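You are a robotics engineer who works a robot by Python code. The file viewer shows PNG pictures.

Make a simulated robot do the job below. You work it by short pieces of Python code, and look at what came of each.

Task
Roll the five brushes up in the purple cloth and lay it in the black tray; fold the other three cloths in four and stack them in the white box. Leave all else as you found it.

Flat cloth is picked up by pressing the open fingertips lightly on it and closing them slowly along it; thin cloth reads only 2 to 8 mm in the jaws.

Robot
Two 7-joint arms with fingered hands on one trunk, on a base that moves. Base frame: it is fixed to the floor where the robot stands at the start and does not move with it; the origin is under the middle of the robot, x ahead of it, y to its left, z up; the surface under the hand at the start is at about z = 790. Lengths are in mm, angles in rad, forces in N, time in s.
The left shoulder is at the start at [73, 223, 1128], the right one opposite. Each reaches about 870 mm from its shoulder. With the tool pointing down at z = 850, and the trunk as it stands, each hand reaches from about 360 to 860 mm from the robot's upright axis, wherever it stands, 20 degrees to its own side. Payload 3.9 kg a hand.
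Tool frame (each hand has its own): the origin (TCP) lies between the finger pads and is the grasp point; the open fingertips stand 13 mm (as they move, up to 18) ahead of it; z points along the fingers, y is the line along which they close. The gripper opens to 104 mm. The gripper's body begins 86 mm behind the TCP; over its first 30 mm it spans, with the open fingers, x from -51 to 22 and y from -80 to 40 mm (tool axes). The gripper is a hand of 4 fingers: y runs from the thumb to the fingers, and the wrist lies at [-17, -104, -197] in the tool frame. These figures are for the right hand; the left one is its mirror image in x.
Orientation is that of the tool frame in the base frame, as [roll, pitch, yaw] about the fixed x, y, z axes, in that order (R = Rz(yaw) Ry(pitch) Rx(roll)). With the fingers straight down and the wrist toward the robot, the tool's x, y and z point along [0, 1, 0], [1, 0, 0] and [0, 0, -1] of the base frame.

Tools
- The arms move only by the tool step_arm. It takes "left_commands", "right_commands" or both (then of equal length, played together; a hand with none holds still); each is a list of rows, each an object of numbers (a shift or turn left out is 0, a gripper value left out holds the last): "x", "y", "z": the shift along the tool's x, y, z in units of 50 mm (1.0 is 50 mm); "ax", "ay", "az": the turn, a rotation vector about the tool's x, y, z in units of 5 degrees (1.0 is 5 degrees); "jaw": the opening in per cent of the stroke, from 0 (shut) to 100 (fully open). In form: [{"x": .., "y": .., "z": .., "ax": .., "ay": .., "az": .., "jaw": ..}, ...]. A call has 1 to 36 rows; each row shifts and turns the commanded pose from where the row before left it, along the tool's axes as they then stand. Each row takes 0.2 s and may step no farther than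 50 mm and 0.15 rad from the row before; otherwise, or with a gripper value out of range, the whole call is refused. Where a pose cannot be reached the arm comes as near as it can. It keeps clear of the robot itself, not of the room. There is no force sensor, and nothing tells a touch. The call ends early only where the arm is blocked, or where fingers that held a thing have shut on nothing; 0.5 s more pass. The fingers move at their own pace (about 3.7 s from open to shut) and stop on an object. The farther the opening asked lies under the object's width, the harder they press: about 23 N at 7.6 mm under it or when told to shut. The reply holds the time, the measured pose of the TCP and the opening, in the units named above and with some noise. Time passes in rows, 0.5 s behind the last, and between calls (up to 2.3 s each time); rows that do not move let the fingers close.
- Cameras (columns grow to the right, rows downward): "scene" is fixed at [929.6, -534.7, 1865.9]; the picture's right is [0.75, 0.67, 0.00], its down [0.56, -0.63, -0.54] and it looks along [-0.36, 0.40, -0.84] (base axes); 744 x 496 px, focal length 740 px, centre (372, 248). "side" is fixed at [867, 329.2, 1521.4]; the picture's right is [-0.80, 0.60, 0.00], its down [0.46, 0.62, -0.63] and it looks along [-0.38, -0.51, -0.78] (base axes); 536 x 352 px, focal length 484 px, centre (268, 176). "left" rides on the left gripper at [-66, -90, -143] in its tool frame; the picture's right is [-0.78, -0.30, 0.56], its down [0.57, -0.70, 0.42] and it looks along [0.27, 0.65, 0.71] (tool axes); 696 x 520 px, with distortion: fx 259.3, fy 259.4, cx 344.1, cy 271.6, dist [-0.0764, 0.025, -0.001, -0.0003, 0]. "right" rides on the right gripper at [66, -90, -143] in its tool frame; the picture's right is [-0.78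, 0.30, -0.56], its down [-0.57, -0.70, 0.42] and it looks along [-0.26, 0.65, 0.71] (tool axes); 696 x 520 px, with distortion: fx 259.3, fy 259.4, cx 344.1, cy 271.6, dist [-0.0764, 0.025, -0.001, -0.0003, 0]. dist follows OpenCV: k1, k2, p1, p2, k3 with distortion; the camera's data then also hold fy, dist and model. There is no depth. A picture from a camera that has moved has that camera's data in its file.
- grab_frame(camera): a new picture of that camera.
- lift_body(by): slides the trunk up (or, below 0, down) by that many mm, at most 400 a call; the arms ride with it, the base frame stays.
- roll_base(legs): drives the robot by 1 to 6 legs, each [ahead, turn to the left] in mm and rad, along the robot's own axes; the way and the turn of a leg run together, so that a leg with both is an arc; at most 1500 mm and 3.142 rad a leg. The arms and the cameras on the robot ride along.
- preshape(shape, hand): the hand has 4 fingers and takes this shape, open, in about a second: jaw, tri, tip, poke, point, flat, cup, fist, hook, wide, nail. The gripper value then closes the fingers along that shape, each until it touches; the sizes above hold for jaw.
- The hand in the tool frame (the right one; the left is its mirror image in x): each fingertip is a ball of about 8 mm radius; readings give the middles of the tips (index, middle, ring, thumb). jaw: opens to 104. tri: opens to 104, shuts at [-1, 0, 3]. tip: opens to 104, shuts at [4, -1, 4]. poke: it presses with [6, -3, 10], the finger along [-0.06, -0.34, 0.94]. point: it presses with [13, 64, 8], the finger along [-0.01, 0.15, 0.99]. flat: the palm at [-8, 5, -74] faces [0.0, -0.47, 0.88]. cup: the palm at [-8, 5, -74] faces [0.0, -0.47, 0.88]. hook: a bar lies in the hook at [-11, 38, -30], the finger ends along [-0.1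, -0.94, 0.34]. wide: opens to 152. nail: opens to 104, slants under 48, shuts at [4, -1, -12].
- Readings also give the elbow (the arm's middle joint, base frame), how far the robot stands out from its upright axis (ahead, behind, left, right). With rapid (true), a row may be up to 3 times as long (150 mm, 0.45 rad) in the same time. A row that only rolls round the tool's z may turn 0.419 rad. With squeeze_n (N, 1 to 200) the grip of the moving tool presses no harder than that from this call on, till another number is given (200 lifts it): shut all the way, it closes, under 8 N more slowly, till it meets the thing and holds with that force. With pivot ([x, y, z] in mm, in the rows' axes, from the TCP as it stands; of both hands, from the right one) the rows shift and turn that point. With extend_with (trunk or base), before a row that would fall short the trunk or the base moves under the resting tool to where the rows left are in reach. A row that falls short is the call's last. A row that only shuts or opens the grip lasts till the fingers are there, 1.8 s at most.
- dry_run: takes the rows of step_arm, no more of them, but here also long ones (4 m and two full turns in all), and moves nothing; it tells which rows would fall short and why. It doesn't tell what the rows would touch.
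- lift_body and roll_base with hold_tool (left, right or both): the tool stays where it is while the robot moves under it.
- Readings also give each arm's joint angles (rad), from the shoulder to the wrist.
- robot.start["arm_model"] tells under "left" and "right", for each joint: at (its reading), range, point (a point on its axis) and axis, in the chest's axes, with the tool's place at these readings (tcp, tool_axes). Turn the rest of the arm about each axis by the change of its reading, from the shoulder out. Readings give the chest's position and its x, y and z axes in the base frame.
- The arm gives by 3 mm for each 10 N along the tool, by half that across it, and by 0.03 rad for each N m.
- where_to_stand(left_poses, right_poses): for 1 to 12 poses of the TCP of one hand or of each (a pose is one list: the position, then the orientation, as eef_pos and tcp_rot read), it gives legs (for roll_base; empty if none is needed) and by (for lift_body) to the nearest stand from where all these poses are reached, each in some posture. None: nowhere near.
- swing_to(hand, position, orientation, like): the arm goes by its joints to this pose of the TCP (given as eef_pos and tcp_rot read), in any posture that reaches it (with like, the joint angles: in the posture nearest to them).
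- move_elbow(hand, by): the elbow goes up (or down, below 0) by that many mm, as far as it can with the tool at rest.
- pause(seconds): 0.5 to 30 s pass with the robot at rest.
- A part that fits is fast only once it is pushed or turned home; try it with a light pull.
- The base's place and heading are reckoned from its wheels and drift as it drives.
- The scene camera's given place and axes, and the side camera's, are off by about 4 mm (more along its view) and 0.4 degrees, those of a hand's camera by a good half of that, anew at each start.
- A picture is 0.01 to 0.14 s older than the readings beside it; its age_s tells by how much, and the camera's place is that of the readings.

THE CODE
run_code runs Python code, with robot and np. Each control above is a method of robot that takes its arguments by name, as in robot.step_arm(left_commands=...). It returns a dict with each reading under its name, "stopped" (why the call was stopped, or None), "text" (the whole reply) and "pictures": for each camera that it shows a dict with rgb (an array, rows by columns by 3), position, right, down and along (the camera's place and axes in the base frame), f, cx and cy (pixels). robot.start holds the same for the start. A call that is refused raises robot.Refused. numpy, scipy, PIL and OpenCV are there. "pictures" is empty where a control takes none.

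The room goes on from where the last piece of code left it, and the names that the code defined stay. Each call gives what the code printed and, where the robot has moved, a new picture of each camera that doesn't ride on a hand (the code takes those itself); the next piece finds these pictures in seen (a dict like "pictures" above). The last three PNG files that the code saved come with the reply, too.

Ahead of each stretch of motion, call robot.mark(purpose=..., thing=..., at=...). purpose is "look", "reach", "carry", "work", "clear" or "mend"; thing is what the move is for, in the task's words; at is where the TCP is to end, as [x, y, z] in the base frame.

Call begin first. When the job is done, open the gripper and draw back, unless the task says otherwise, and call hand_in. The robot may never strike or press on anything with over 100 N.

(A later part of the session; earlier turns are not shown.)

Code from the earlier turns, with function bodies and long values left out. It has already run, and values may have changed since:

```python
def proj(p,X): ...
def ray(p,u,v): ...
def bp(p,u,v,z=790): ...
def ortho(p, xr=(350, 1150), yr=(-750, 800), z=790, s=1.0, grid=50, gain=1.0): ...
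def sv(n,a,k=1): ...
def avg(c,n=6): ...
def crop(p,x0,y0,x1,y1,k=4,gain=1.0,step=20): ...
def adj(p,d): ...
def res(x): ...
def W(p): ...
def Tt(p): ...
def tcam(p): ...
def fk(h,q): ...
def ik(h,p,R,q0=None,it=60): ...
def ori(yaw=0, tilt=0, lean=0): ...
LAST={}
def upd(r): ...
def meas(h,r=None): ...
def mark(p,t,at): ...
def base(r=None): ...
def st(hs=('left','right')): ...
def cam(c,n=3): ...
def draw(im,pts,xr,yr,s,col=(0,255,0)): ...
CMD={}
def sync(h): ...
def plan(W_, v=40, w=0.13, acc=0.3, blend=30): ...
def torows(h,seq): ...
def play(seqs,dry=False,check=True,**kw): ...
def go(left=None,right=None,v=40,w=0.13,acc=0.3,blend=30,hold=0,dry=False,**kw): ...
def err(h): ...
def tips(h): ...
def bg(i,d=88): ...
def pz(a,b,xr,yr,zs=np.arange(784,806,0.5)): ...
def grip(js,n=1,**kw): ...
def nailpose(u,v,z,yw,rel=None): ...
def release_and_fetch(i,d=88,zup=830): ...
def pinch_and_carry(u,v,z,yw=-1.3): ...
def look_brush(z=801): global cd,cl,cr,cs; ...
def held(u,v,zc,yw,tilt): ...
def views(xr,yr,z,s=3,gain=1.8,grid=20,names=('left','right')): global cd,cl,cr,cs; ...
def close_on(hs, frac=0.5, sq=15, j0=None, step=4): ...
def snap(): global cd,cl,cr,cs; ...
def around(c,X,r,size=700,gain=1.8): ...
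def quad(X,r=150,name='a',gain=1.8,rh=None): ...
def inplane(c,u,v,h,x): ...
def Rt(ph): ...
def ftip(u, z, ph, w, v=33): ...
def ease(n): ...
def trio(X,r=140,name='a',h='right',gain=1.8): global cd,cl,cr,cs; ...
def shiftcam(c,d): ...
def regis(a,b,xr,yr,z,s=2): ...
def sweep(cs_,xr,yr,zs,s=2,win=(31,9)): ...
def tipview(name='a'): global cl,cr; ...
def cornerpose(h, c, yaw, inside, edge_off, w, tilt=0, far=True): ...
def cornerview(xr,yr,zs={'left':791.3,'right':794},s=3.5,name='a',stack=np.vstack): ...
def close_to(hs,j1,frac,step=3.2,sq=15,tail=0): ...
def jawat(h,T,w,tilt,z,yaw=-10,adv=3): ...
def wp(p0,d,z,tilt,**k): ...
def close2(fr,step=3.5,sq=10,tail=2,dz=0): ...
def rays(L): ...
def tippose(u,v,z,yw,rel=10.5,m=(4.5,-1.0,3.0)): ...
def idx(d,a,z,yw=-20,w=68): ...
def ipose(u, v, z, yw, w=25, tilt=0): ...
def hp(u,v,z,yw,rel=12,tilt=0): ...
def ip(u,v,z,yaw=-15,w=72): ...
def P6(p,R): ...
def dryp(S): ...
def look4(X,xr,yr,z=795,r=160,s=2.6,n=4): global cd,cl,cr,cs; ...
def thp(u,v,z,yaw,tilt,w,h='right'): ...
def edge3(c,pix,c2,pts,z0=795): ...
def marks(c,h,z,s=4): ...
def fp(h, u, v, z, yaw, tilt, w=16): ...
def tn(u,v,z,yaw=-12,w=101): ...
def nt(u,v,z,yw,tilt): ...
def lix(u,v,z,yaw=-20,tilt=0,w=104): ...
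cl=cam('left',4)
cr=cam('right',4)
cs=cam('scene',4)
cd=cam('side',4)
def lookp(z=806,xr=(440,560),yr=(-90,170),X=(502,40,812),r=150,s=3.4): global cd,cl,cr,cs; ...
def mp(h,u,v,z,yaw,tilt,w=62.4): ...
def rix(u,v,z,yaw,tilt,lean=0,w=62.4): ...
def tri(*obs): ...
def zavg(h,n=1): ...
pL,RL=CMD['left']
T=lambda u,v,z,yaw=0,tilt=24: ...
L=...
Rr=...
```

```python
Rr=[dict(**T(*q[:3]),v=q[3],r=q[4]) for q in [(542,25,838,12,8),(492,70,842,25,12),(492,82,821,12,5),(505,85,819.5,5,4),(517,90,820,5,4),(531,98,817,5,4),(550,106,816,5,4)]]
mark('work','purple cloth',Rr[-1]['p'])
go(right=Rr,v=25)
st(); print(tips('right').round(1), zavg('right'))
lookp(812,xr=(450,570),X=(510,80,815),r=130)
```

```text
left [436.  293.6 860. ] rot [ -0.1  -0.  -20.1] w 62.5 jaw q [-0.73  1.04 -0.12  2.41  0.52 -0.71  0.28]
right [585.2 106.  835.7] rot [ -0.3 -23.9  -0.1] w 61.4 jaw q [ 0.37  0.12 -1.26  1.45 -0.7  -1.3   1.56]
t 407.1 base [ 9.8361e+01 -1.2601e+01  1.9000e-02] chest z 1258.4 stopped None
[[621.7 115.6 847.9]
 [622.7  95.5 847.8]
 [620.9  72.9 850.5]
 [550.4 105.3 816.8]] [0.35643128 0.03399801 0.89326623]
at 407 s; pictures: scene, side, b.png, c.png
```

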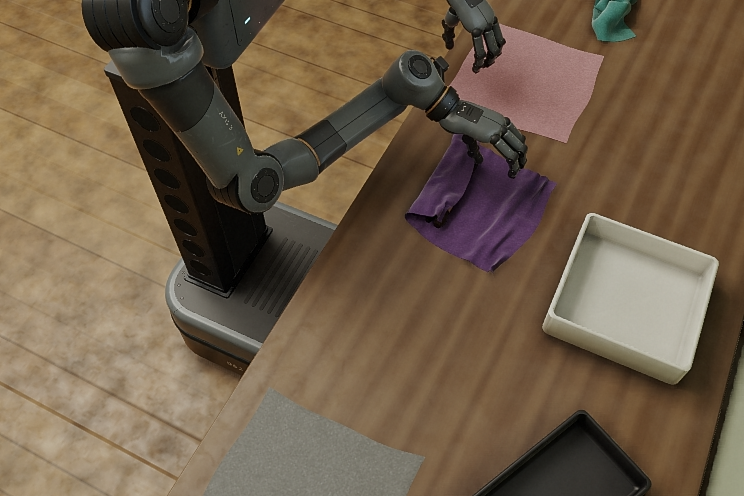

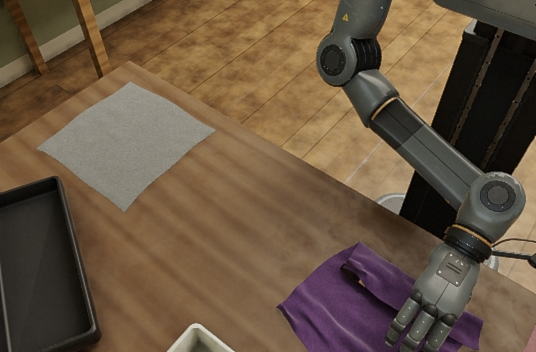

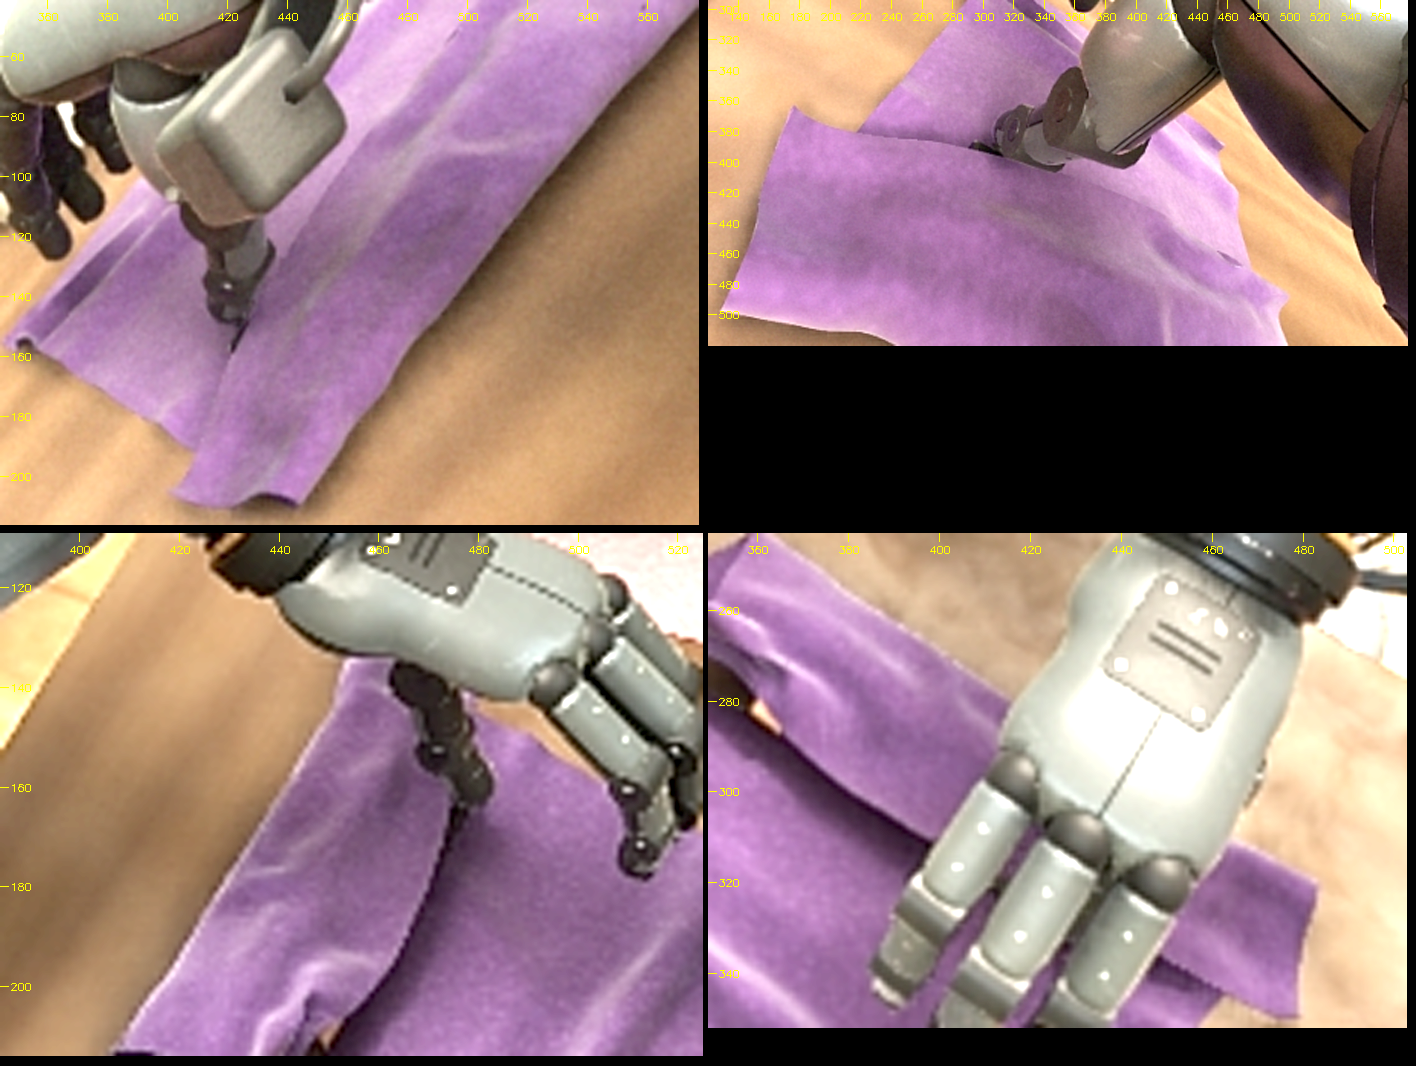

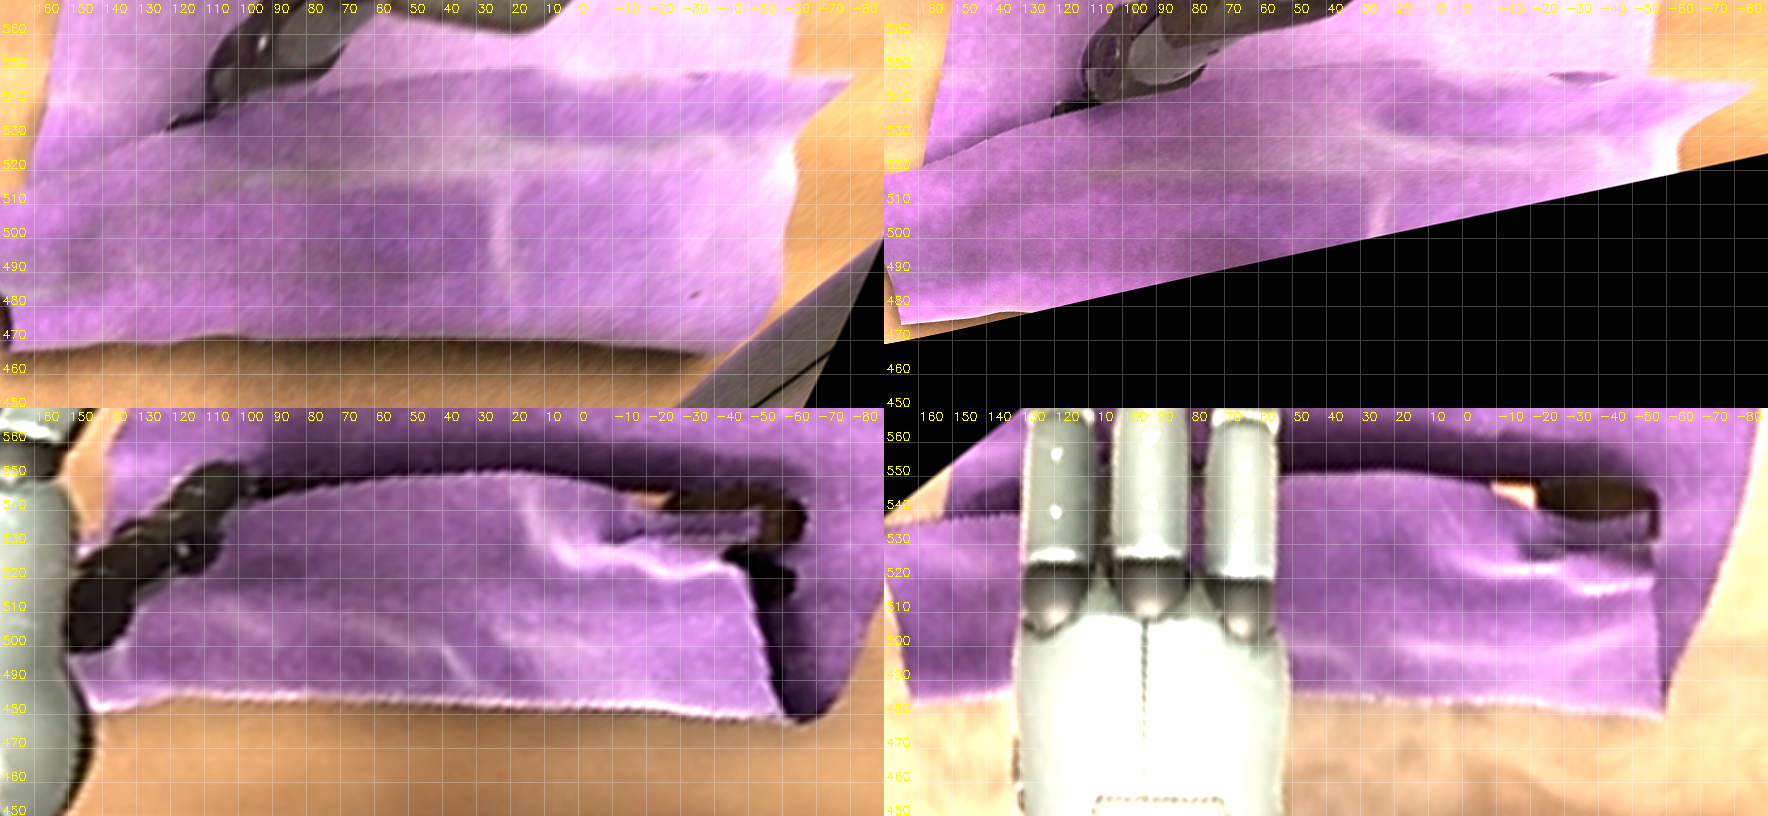

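```python
pR,RR=CMD['right']
mark('reach','purple cloth',[655,-55,850])
go(right=[dict(p=pR+[6,-3,25],R=RR,v=20,r=15),dict(p=np.array([630,10,868.]),R=ori(4,12),jaw=55),dict(p=np.array([645,-58,852.]),R=ori(6,3),jaw=55)],
   left=[dict(p=CMD['left'][0]+[15,0,0],R=CMD['left'][1],r=15),dict(p=np.array([580,220,868.]),R=ori(-12,2),jaw=55),dict(p=np.array([660,112,850.]),R=ori(-6,3),jaw=55)])
st()
lookp(795,xr=(590,720),yr=(-120,160),X=(670,30,795),r=150,s=3.2)
```

```text
left [660.  110.8 850.2] rot [ 0.2 -3.  -6. ] w 57.6 jaw q [ 0.23  0.44 -0.66  1.8   0.05 -1.13  0.71]
right [644.9 -58.2 852.8] rot [ 0.  -3.   5.9] w 57.2 jaw q [ 0.37  0.51 -0.91  1.82  0.01 -1.21  1.03]
t 409.9 base [ 9.8361e+01 -1.2601e+01  1.9000e-02] chest z 1259.0 stopped None
at 410 s; pictures: scene, side, b.png, c.png
```

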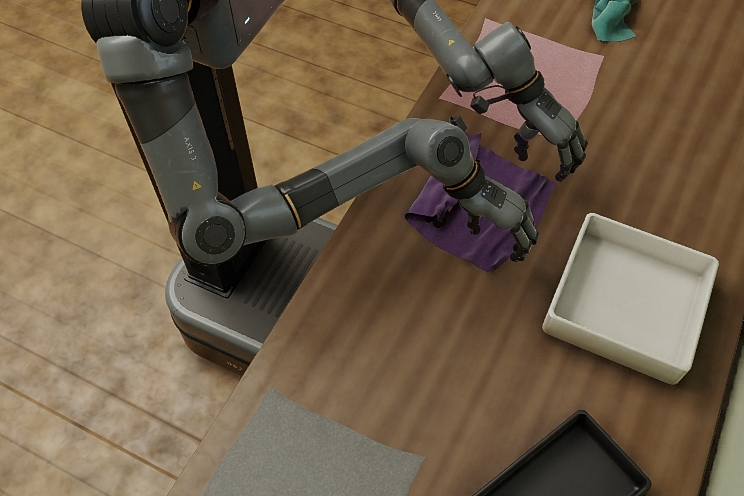

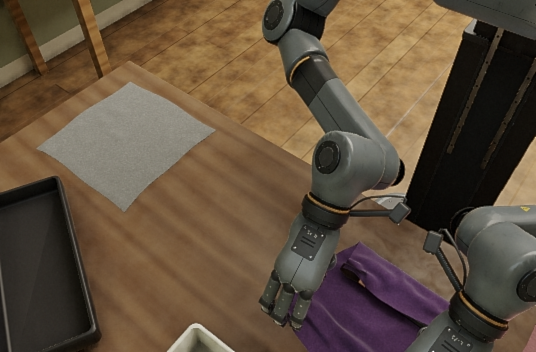

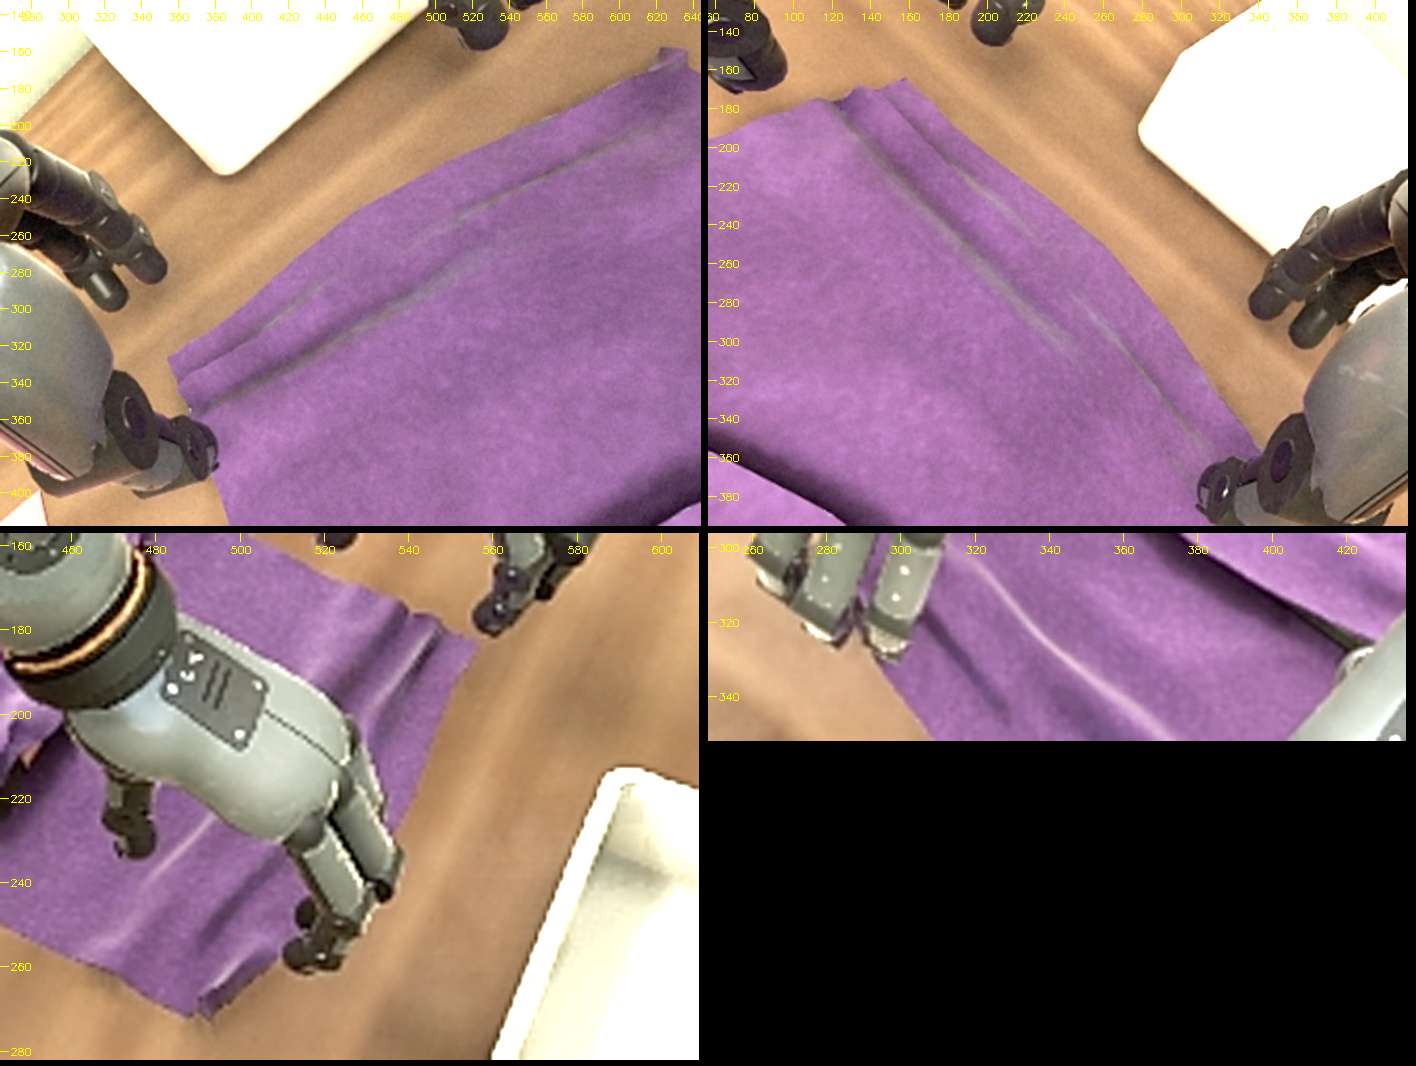

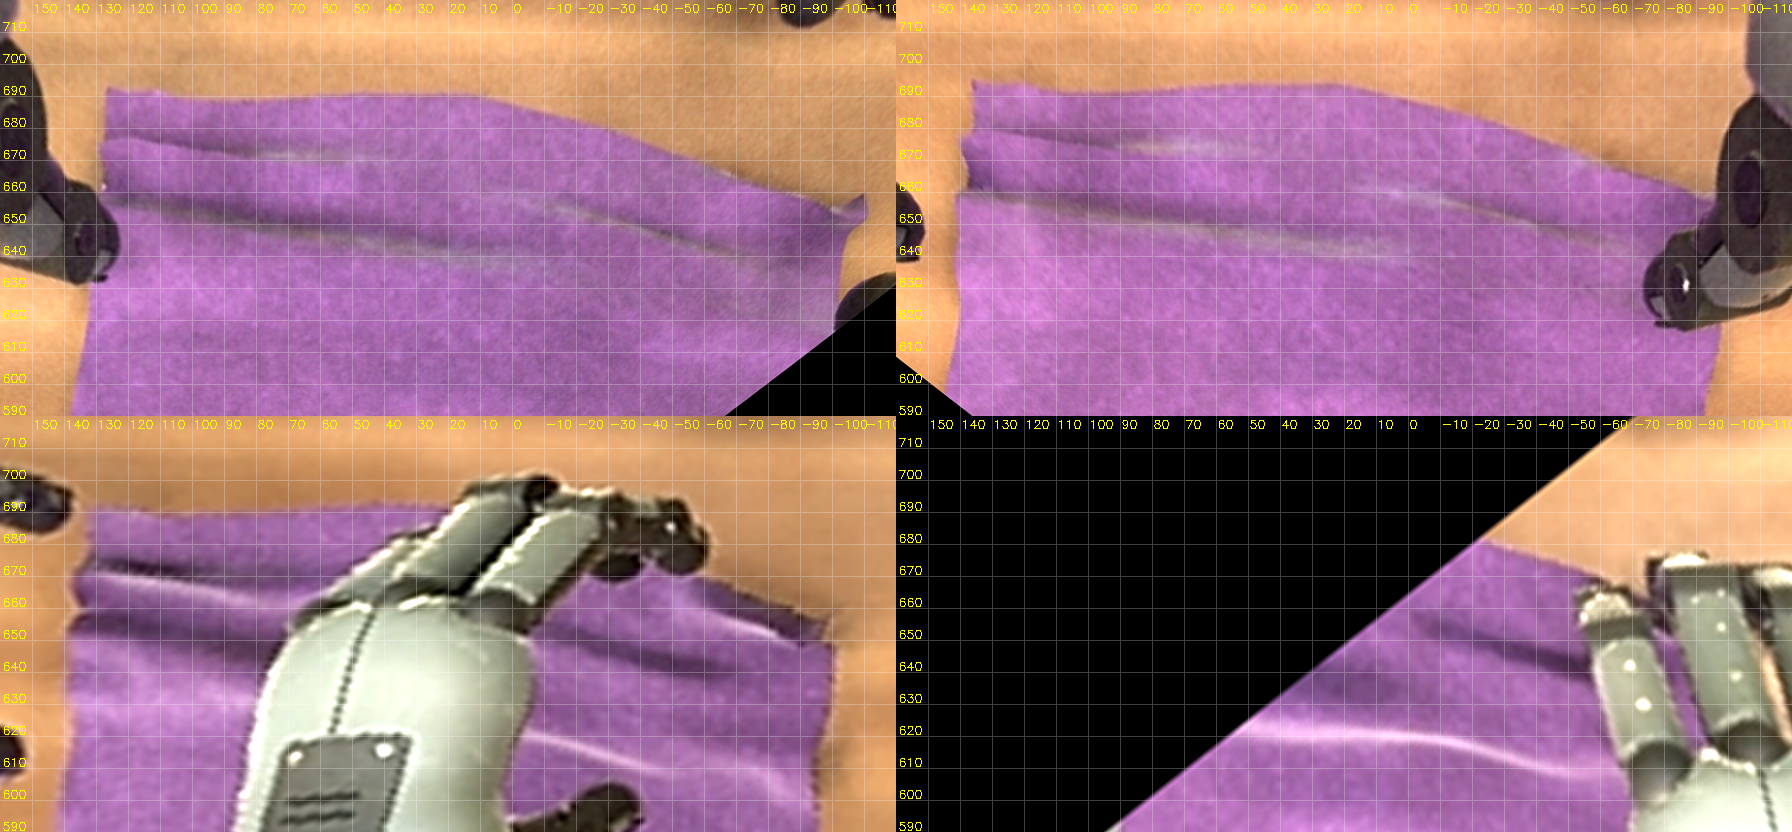

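```python
def pin(h,ut,v,z,yaw,w,tilt=0):
    # thumb ball over (ut,v); TCP at height z
    R=ori(yaw,tilt); d=R[:,1].copy(); d[2]=0; d/=np.linalg.norm(d)
    return dict(p=np.array([ut,v,z],float)+d*(w/2+8.5),R=R)
a=pin('left',644,110,803.4,-8,41.6); b=pin('right',617,-62,806.2,-11,41.6)
print(a['p'],b['p'])
mark('reach','purple cloth',b['p'])
go(left=[dict(p=a['p']+[0,0,22],R=a['R'],jaw=40,r=15),dict(**a,jaw=40,v=12)],right=[dict(p=b['p']+[0,0,22],R=b['R'],jaw=40),dict(**b,jaw=40)],v=25)
e0={h:zavg(h) for h in('left','right')}; print(e0)
go(left=[dict(p=a['p']+[0,0,-3],R=a['R'])],right=[dict(p=b['p']+[0,0,-3],R=b['R'])])
print({h:(zavg(h)-e0[h]).round(2) for h in e0}); st(); print(tips('left').round(1),tips('right').round(1))
def look2(XL,XR,r=70,gain=2.4):
    global cl,cr,cs,cd
    cl=cam('left',4); cr=cam('right',4); cs=cam('scene',4); cd=cam('side',4)
    quad(np.array(XL,float),r=r,name='a',gain=gain); quad(np.array(XR,float),r=r,name='b',gain=gain)
look2([672,108,800],[645,-66,800])
```

```text
[673.01485441 105.92222814 803.4       ] [645.76167648 -67.59070356 806.2       ]
{'left': array([-0.05377443, -1.29008765, -0.3       ]), 'right': array([0.71767119, 0.00688122, 0.9       ])}
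{'left': array([-0.44, -0.09,  2.3 ]), 'right': array([-0.56, -0.16,  1.8 ])}
left [672.5 104.5 802.4] rot [-0.1 -0.3 -7.9] w 40.9 jaw q [ 0.28  0.39 -0.68  1.61  0.09 -1.03  0.67]
right [645.9 -67.7 805.9] rot [  0.2  -0.1 -10.8] w 41.6 jaw q [ 0.36  0.39 -0.92  1.63 -0.1  -1.3   1.27]
t 411.9 base [ 9.8361e+01 -1.2601e+01  1.9000e-02] chest z 1259.0 stopped None
[[699.8  91.3 799. ]
 [701.9 111.5 798.6]
 [704.9 132.7 800.6]
 [643.9 108.  799. ]] [[ 675.6  -64.7  802. ]
 [ 671.3  -83.5  801.1]
 [ 668.3 -104.2  804.9]
 [ 616.8  -62.5  802.8]]
Traceback (most recent call last):
  File "code133", line 15, in look2
    quad(np.array(XL,float),r=r,name='a',gain=gain); quad(np.array(XR,float),r=r,name='b',gain=gain)
    ~~~~^^^^^^^^^^^^^^^^^^^^^^^^^^^^^^^^^^^^^^^^^^^
  File "code31", line 16, in quad
    sv(name,np.vstack([np.hstack([around(cl,X,rh,gain=gain),around(cr,X,rh,gain=gain)]),np.hstack([around(cs,X,r,gain=gain),around(cd,X,r,gain=gain)])]))
                                                                                                                            ~~~~~~^^^^^^^^^^^^^^^^^^
  File "code31", line 13, in around
    a=crop(c,x0,y0,x1,y1,k,gain); o=np.zeros((int(size*0.75)+8,size+8,3),np.uint8); a=a[:o.shape[0],:o.shape[1]]; o[:a.shape[0],:a.shape[1]]=a; return o
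  File "code3", line 15, in crop
    a=cv2.resize(a,None,fx=k,fy=k,interpolation=cv2.INTER_CUBIC)
cv2.error: OpenCV(4.12.0) /io/opencv/modules/imgproc/src/resize.cpp:4208: error: (-215:Assertion failed) !ssize.empty() in function 'resize'
at 412 s; pictures: scene, side
```

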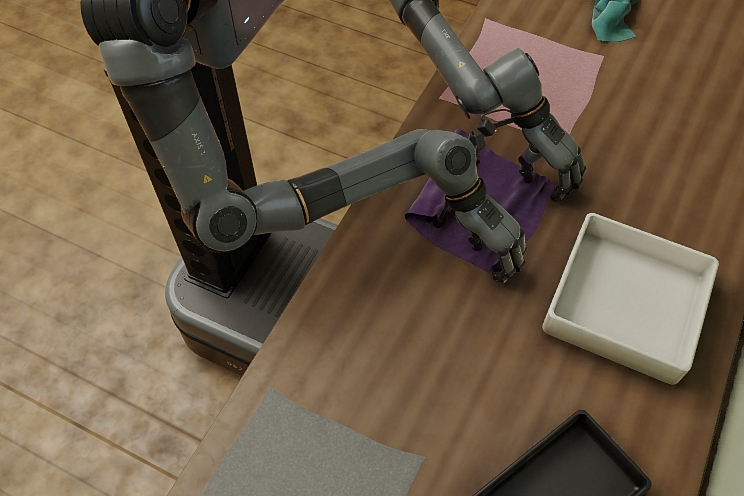

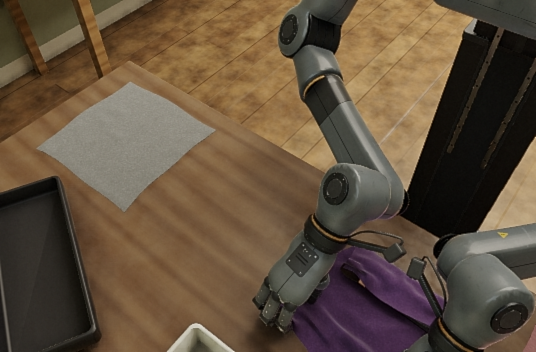

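```python
_around=around
def around(c,X,r,**k):
    try: return _around(c,X,r,**k)
    except Exception: return np.zeros_like(_around(cl,CMD['left'][0],r,**k))
quad(np.array([672,108,800.]),r=70,name='a',gain=2.4); quad(np.array([645,-66,800.]),r=70,name='b',gain=2.4)
```

```text
at 412 s; pictures: a.png, b.png
```

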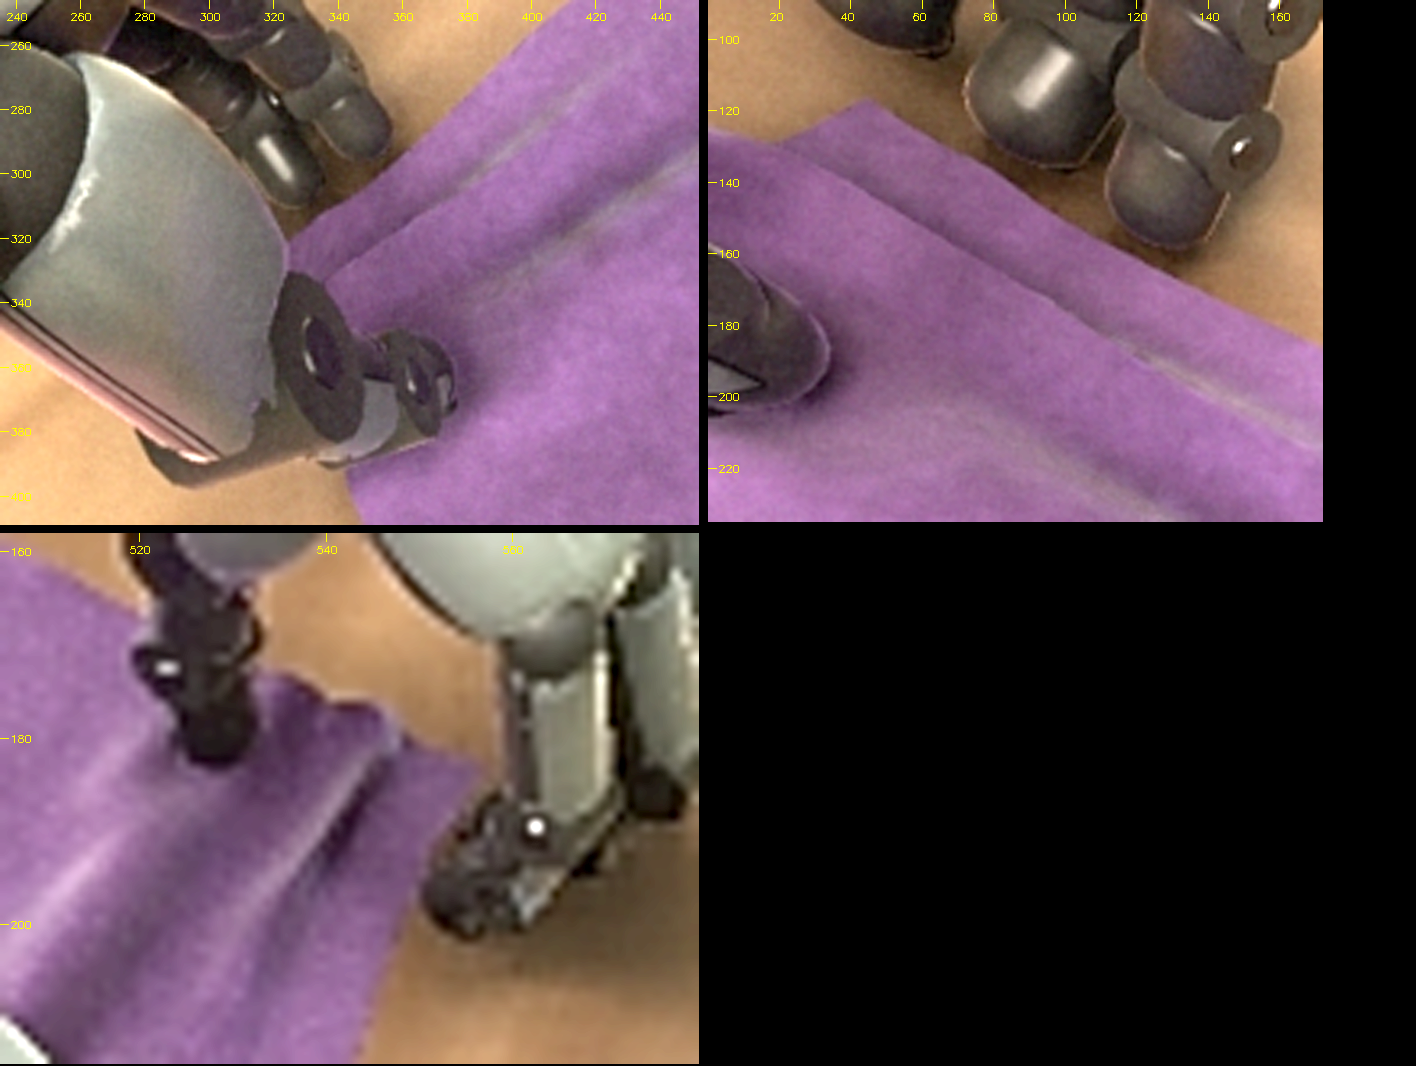

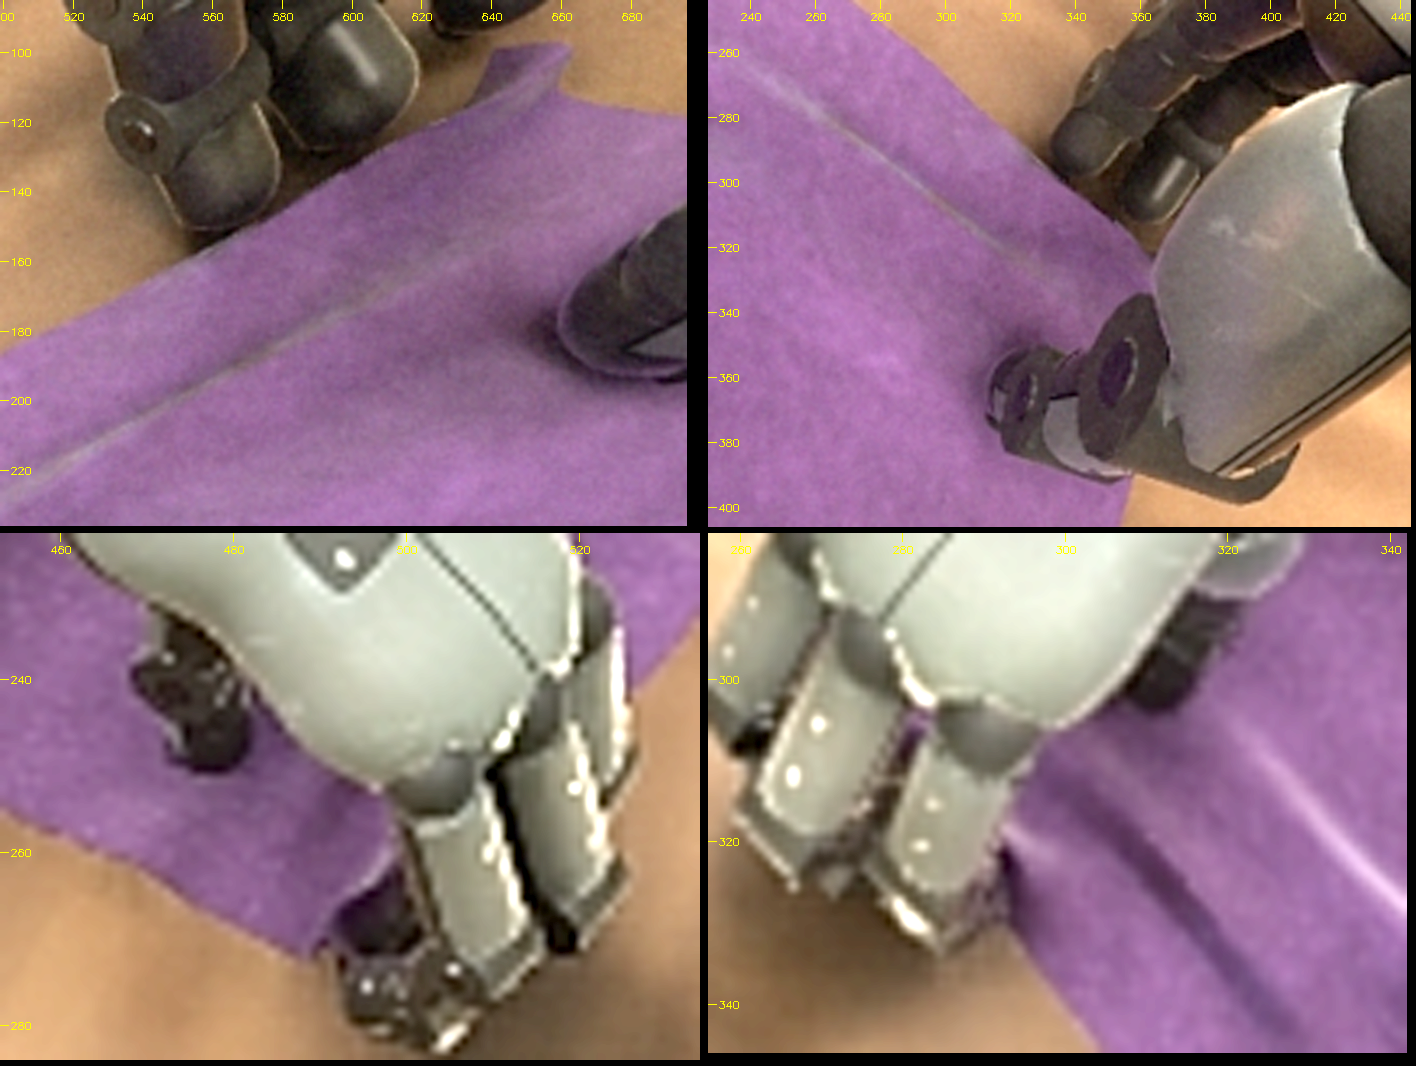

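```python
mark('work','purple cloth',CMD['right'][0]+[-20,0,25])
close2({'left':-0.5,'right':-0.5},step=3.3,sq=12,tail=2,dz=0.8)
print(LAST['left_grip_width'],LAST['right_grip_width'],{h:(zavg(h)-e0[h]).round(2) for h in e0})
go(left=[dict(p=CMD['left'][0]+[-10,0,22],R=CMD['left'][1])],right=[dict(p=CMD['right'][0]+[-10,0,22],R=CMD['right'][1])],v=12)
st()
look2(CMD['left'][0],CMD['right'][0],r=80)
```

```text
6.6 4.0 {'left': array([ 0.16, -0.31,  1.  ]), 'right': array([-0.27, -0.38,  0.8 ])}
left [642.8 107.9 823.3] rot [-0.1 -0.3 -7.8] w 5.7 jaw q [ 0.2   0.43 -0.67  1.78  0.07 -1.11  0.68]
right [615.9 -63.8 826.8] rot [  0.1   0.1 -10.8] w 3.1 jaw q [ 0.3   0.4  -0.92  1.77 -0.13 -1.39  1.26]
t 416.5 base [ 9.8361e+01 -1.2601e+01  1.9000e-02] chest z 1258.8 stopped None
at 417 s; pictures: scene, side, a.png, b.png
```

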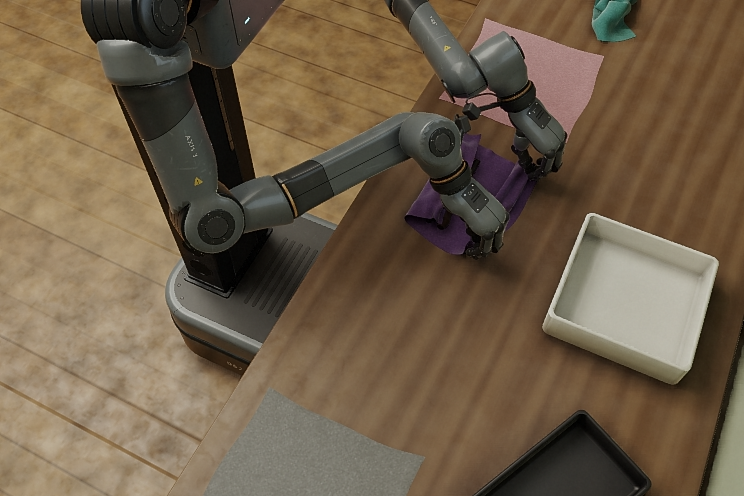

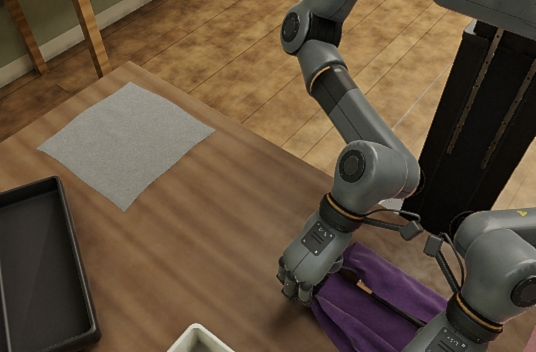

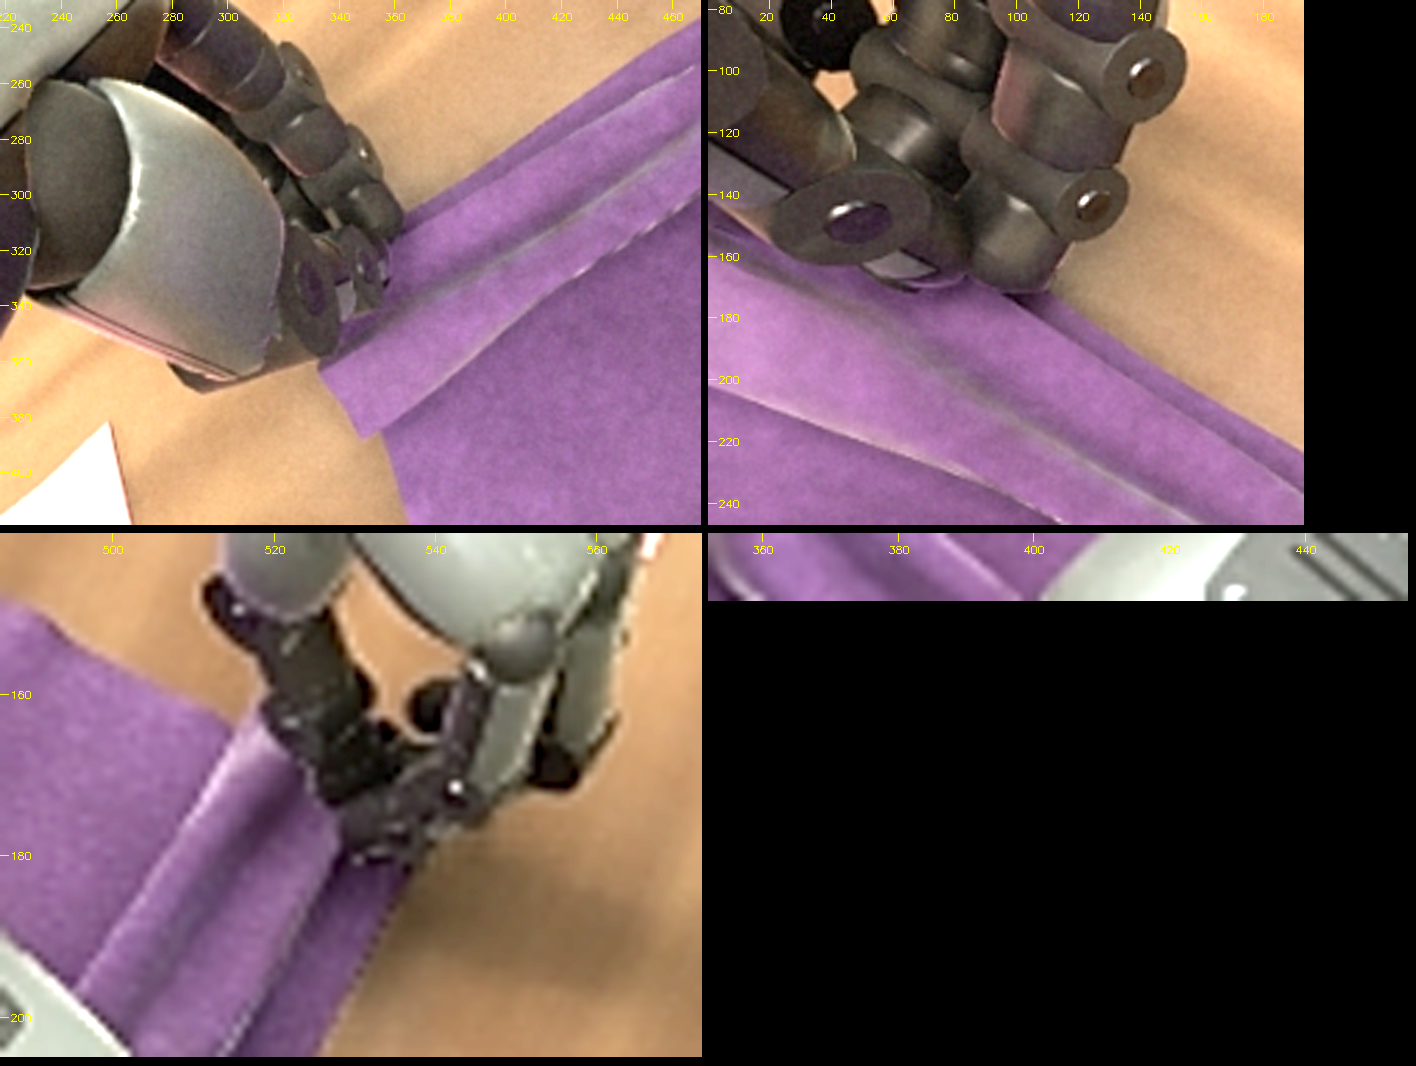

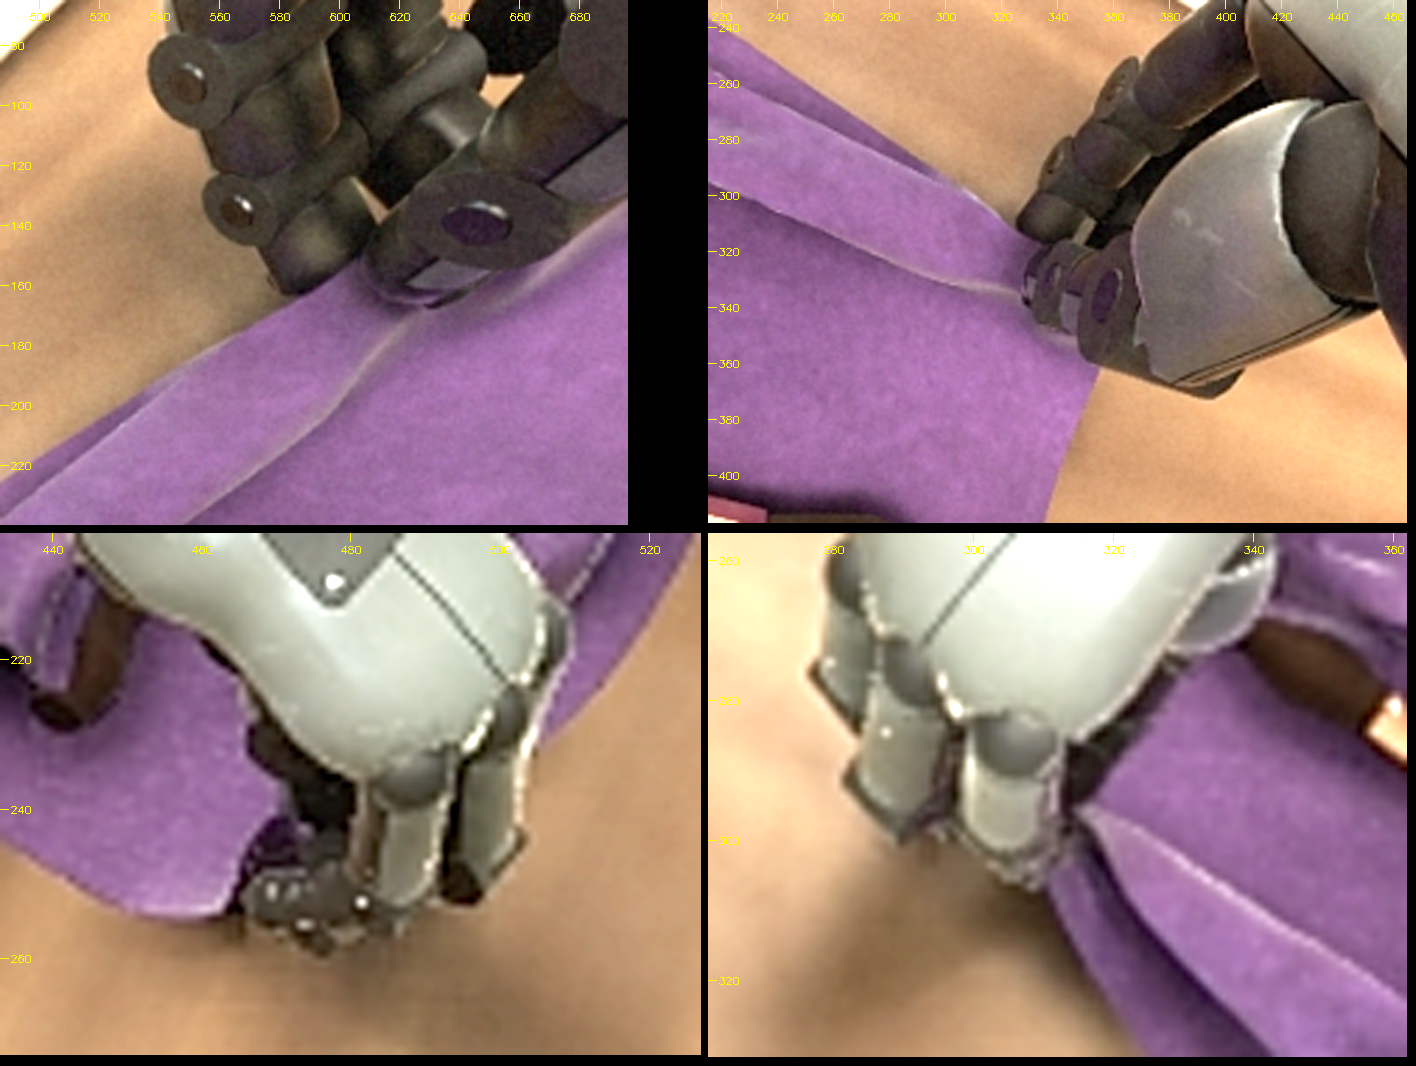

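```python
RL_=CMD['left'][1]; RR_=CMD['right'][1]
L=[dict(p=np.array(q,float),R=RL_,r=25) for q in [(626,108,856),(588,110,884),(535,113,888),(495,116,866)]]
Rr=[dict(p=np.array(q,float),R=RR_,r=25) for q in [(608,-62,858),(575,-59,884),(528,-55,889),(493,-52,868)]]
mark('work','purple cloth',Rr[-1]['p'])
go(left=L,right=Rr,v=18)
st()
lookp(812,xr=(440,600),yr=(-110,180),X=(520,30,830),r=170,s=3)
```

```text
left [495.1 114.4 865.9] rot [ 0.2 -0.2 -8.2] w 5.7 jaw q [-0.19  0.59 -0.74  2.3  -0.13 -1.25  0.74]
right [493.6 -52.  868.8] rot [  0.1   0.1 -10.9] w 3.1 jaw q [ 0.1   0.47 -1.07  2.15 -0.32 -1.62  1.32]
t 420.5 base [ 9.8457e+01 -1.2628e+01  1.9000e-02] chest z 1259.0 stopped None
at 421 s; pictures: scene, side, b.png, c.png
```

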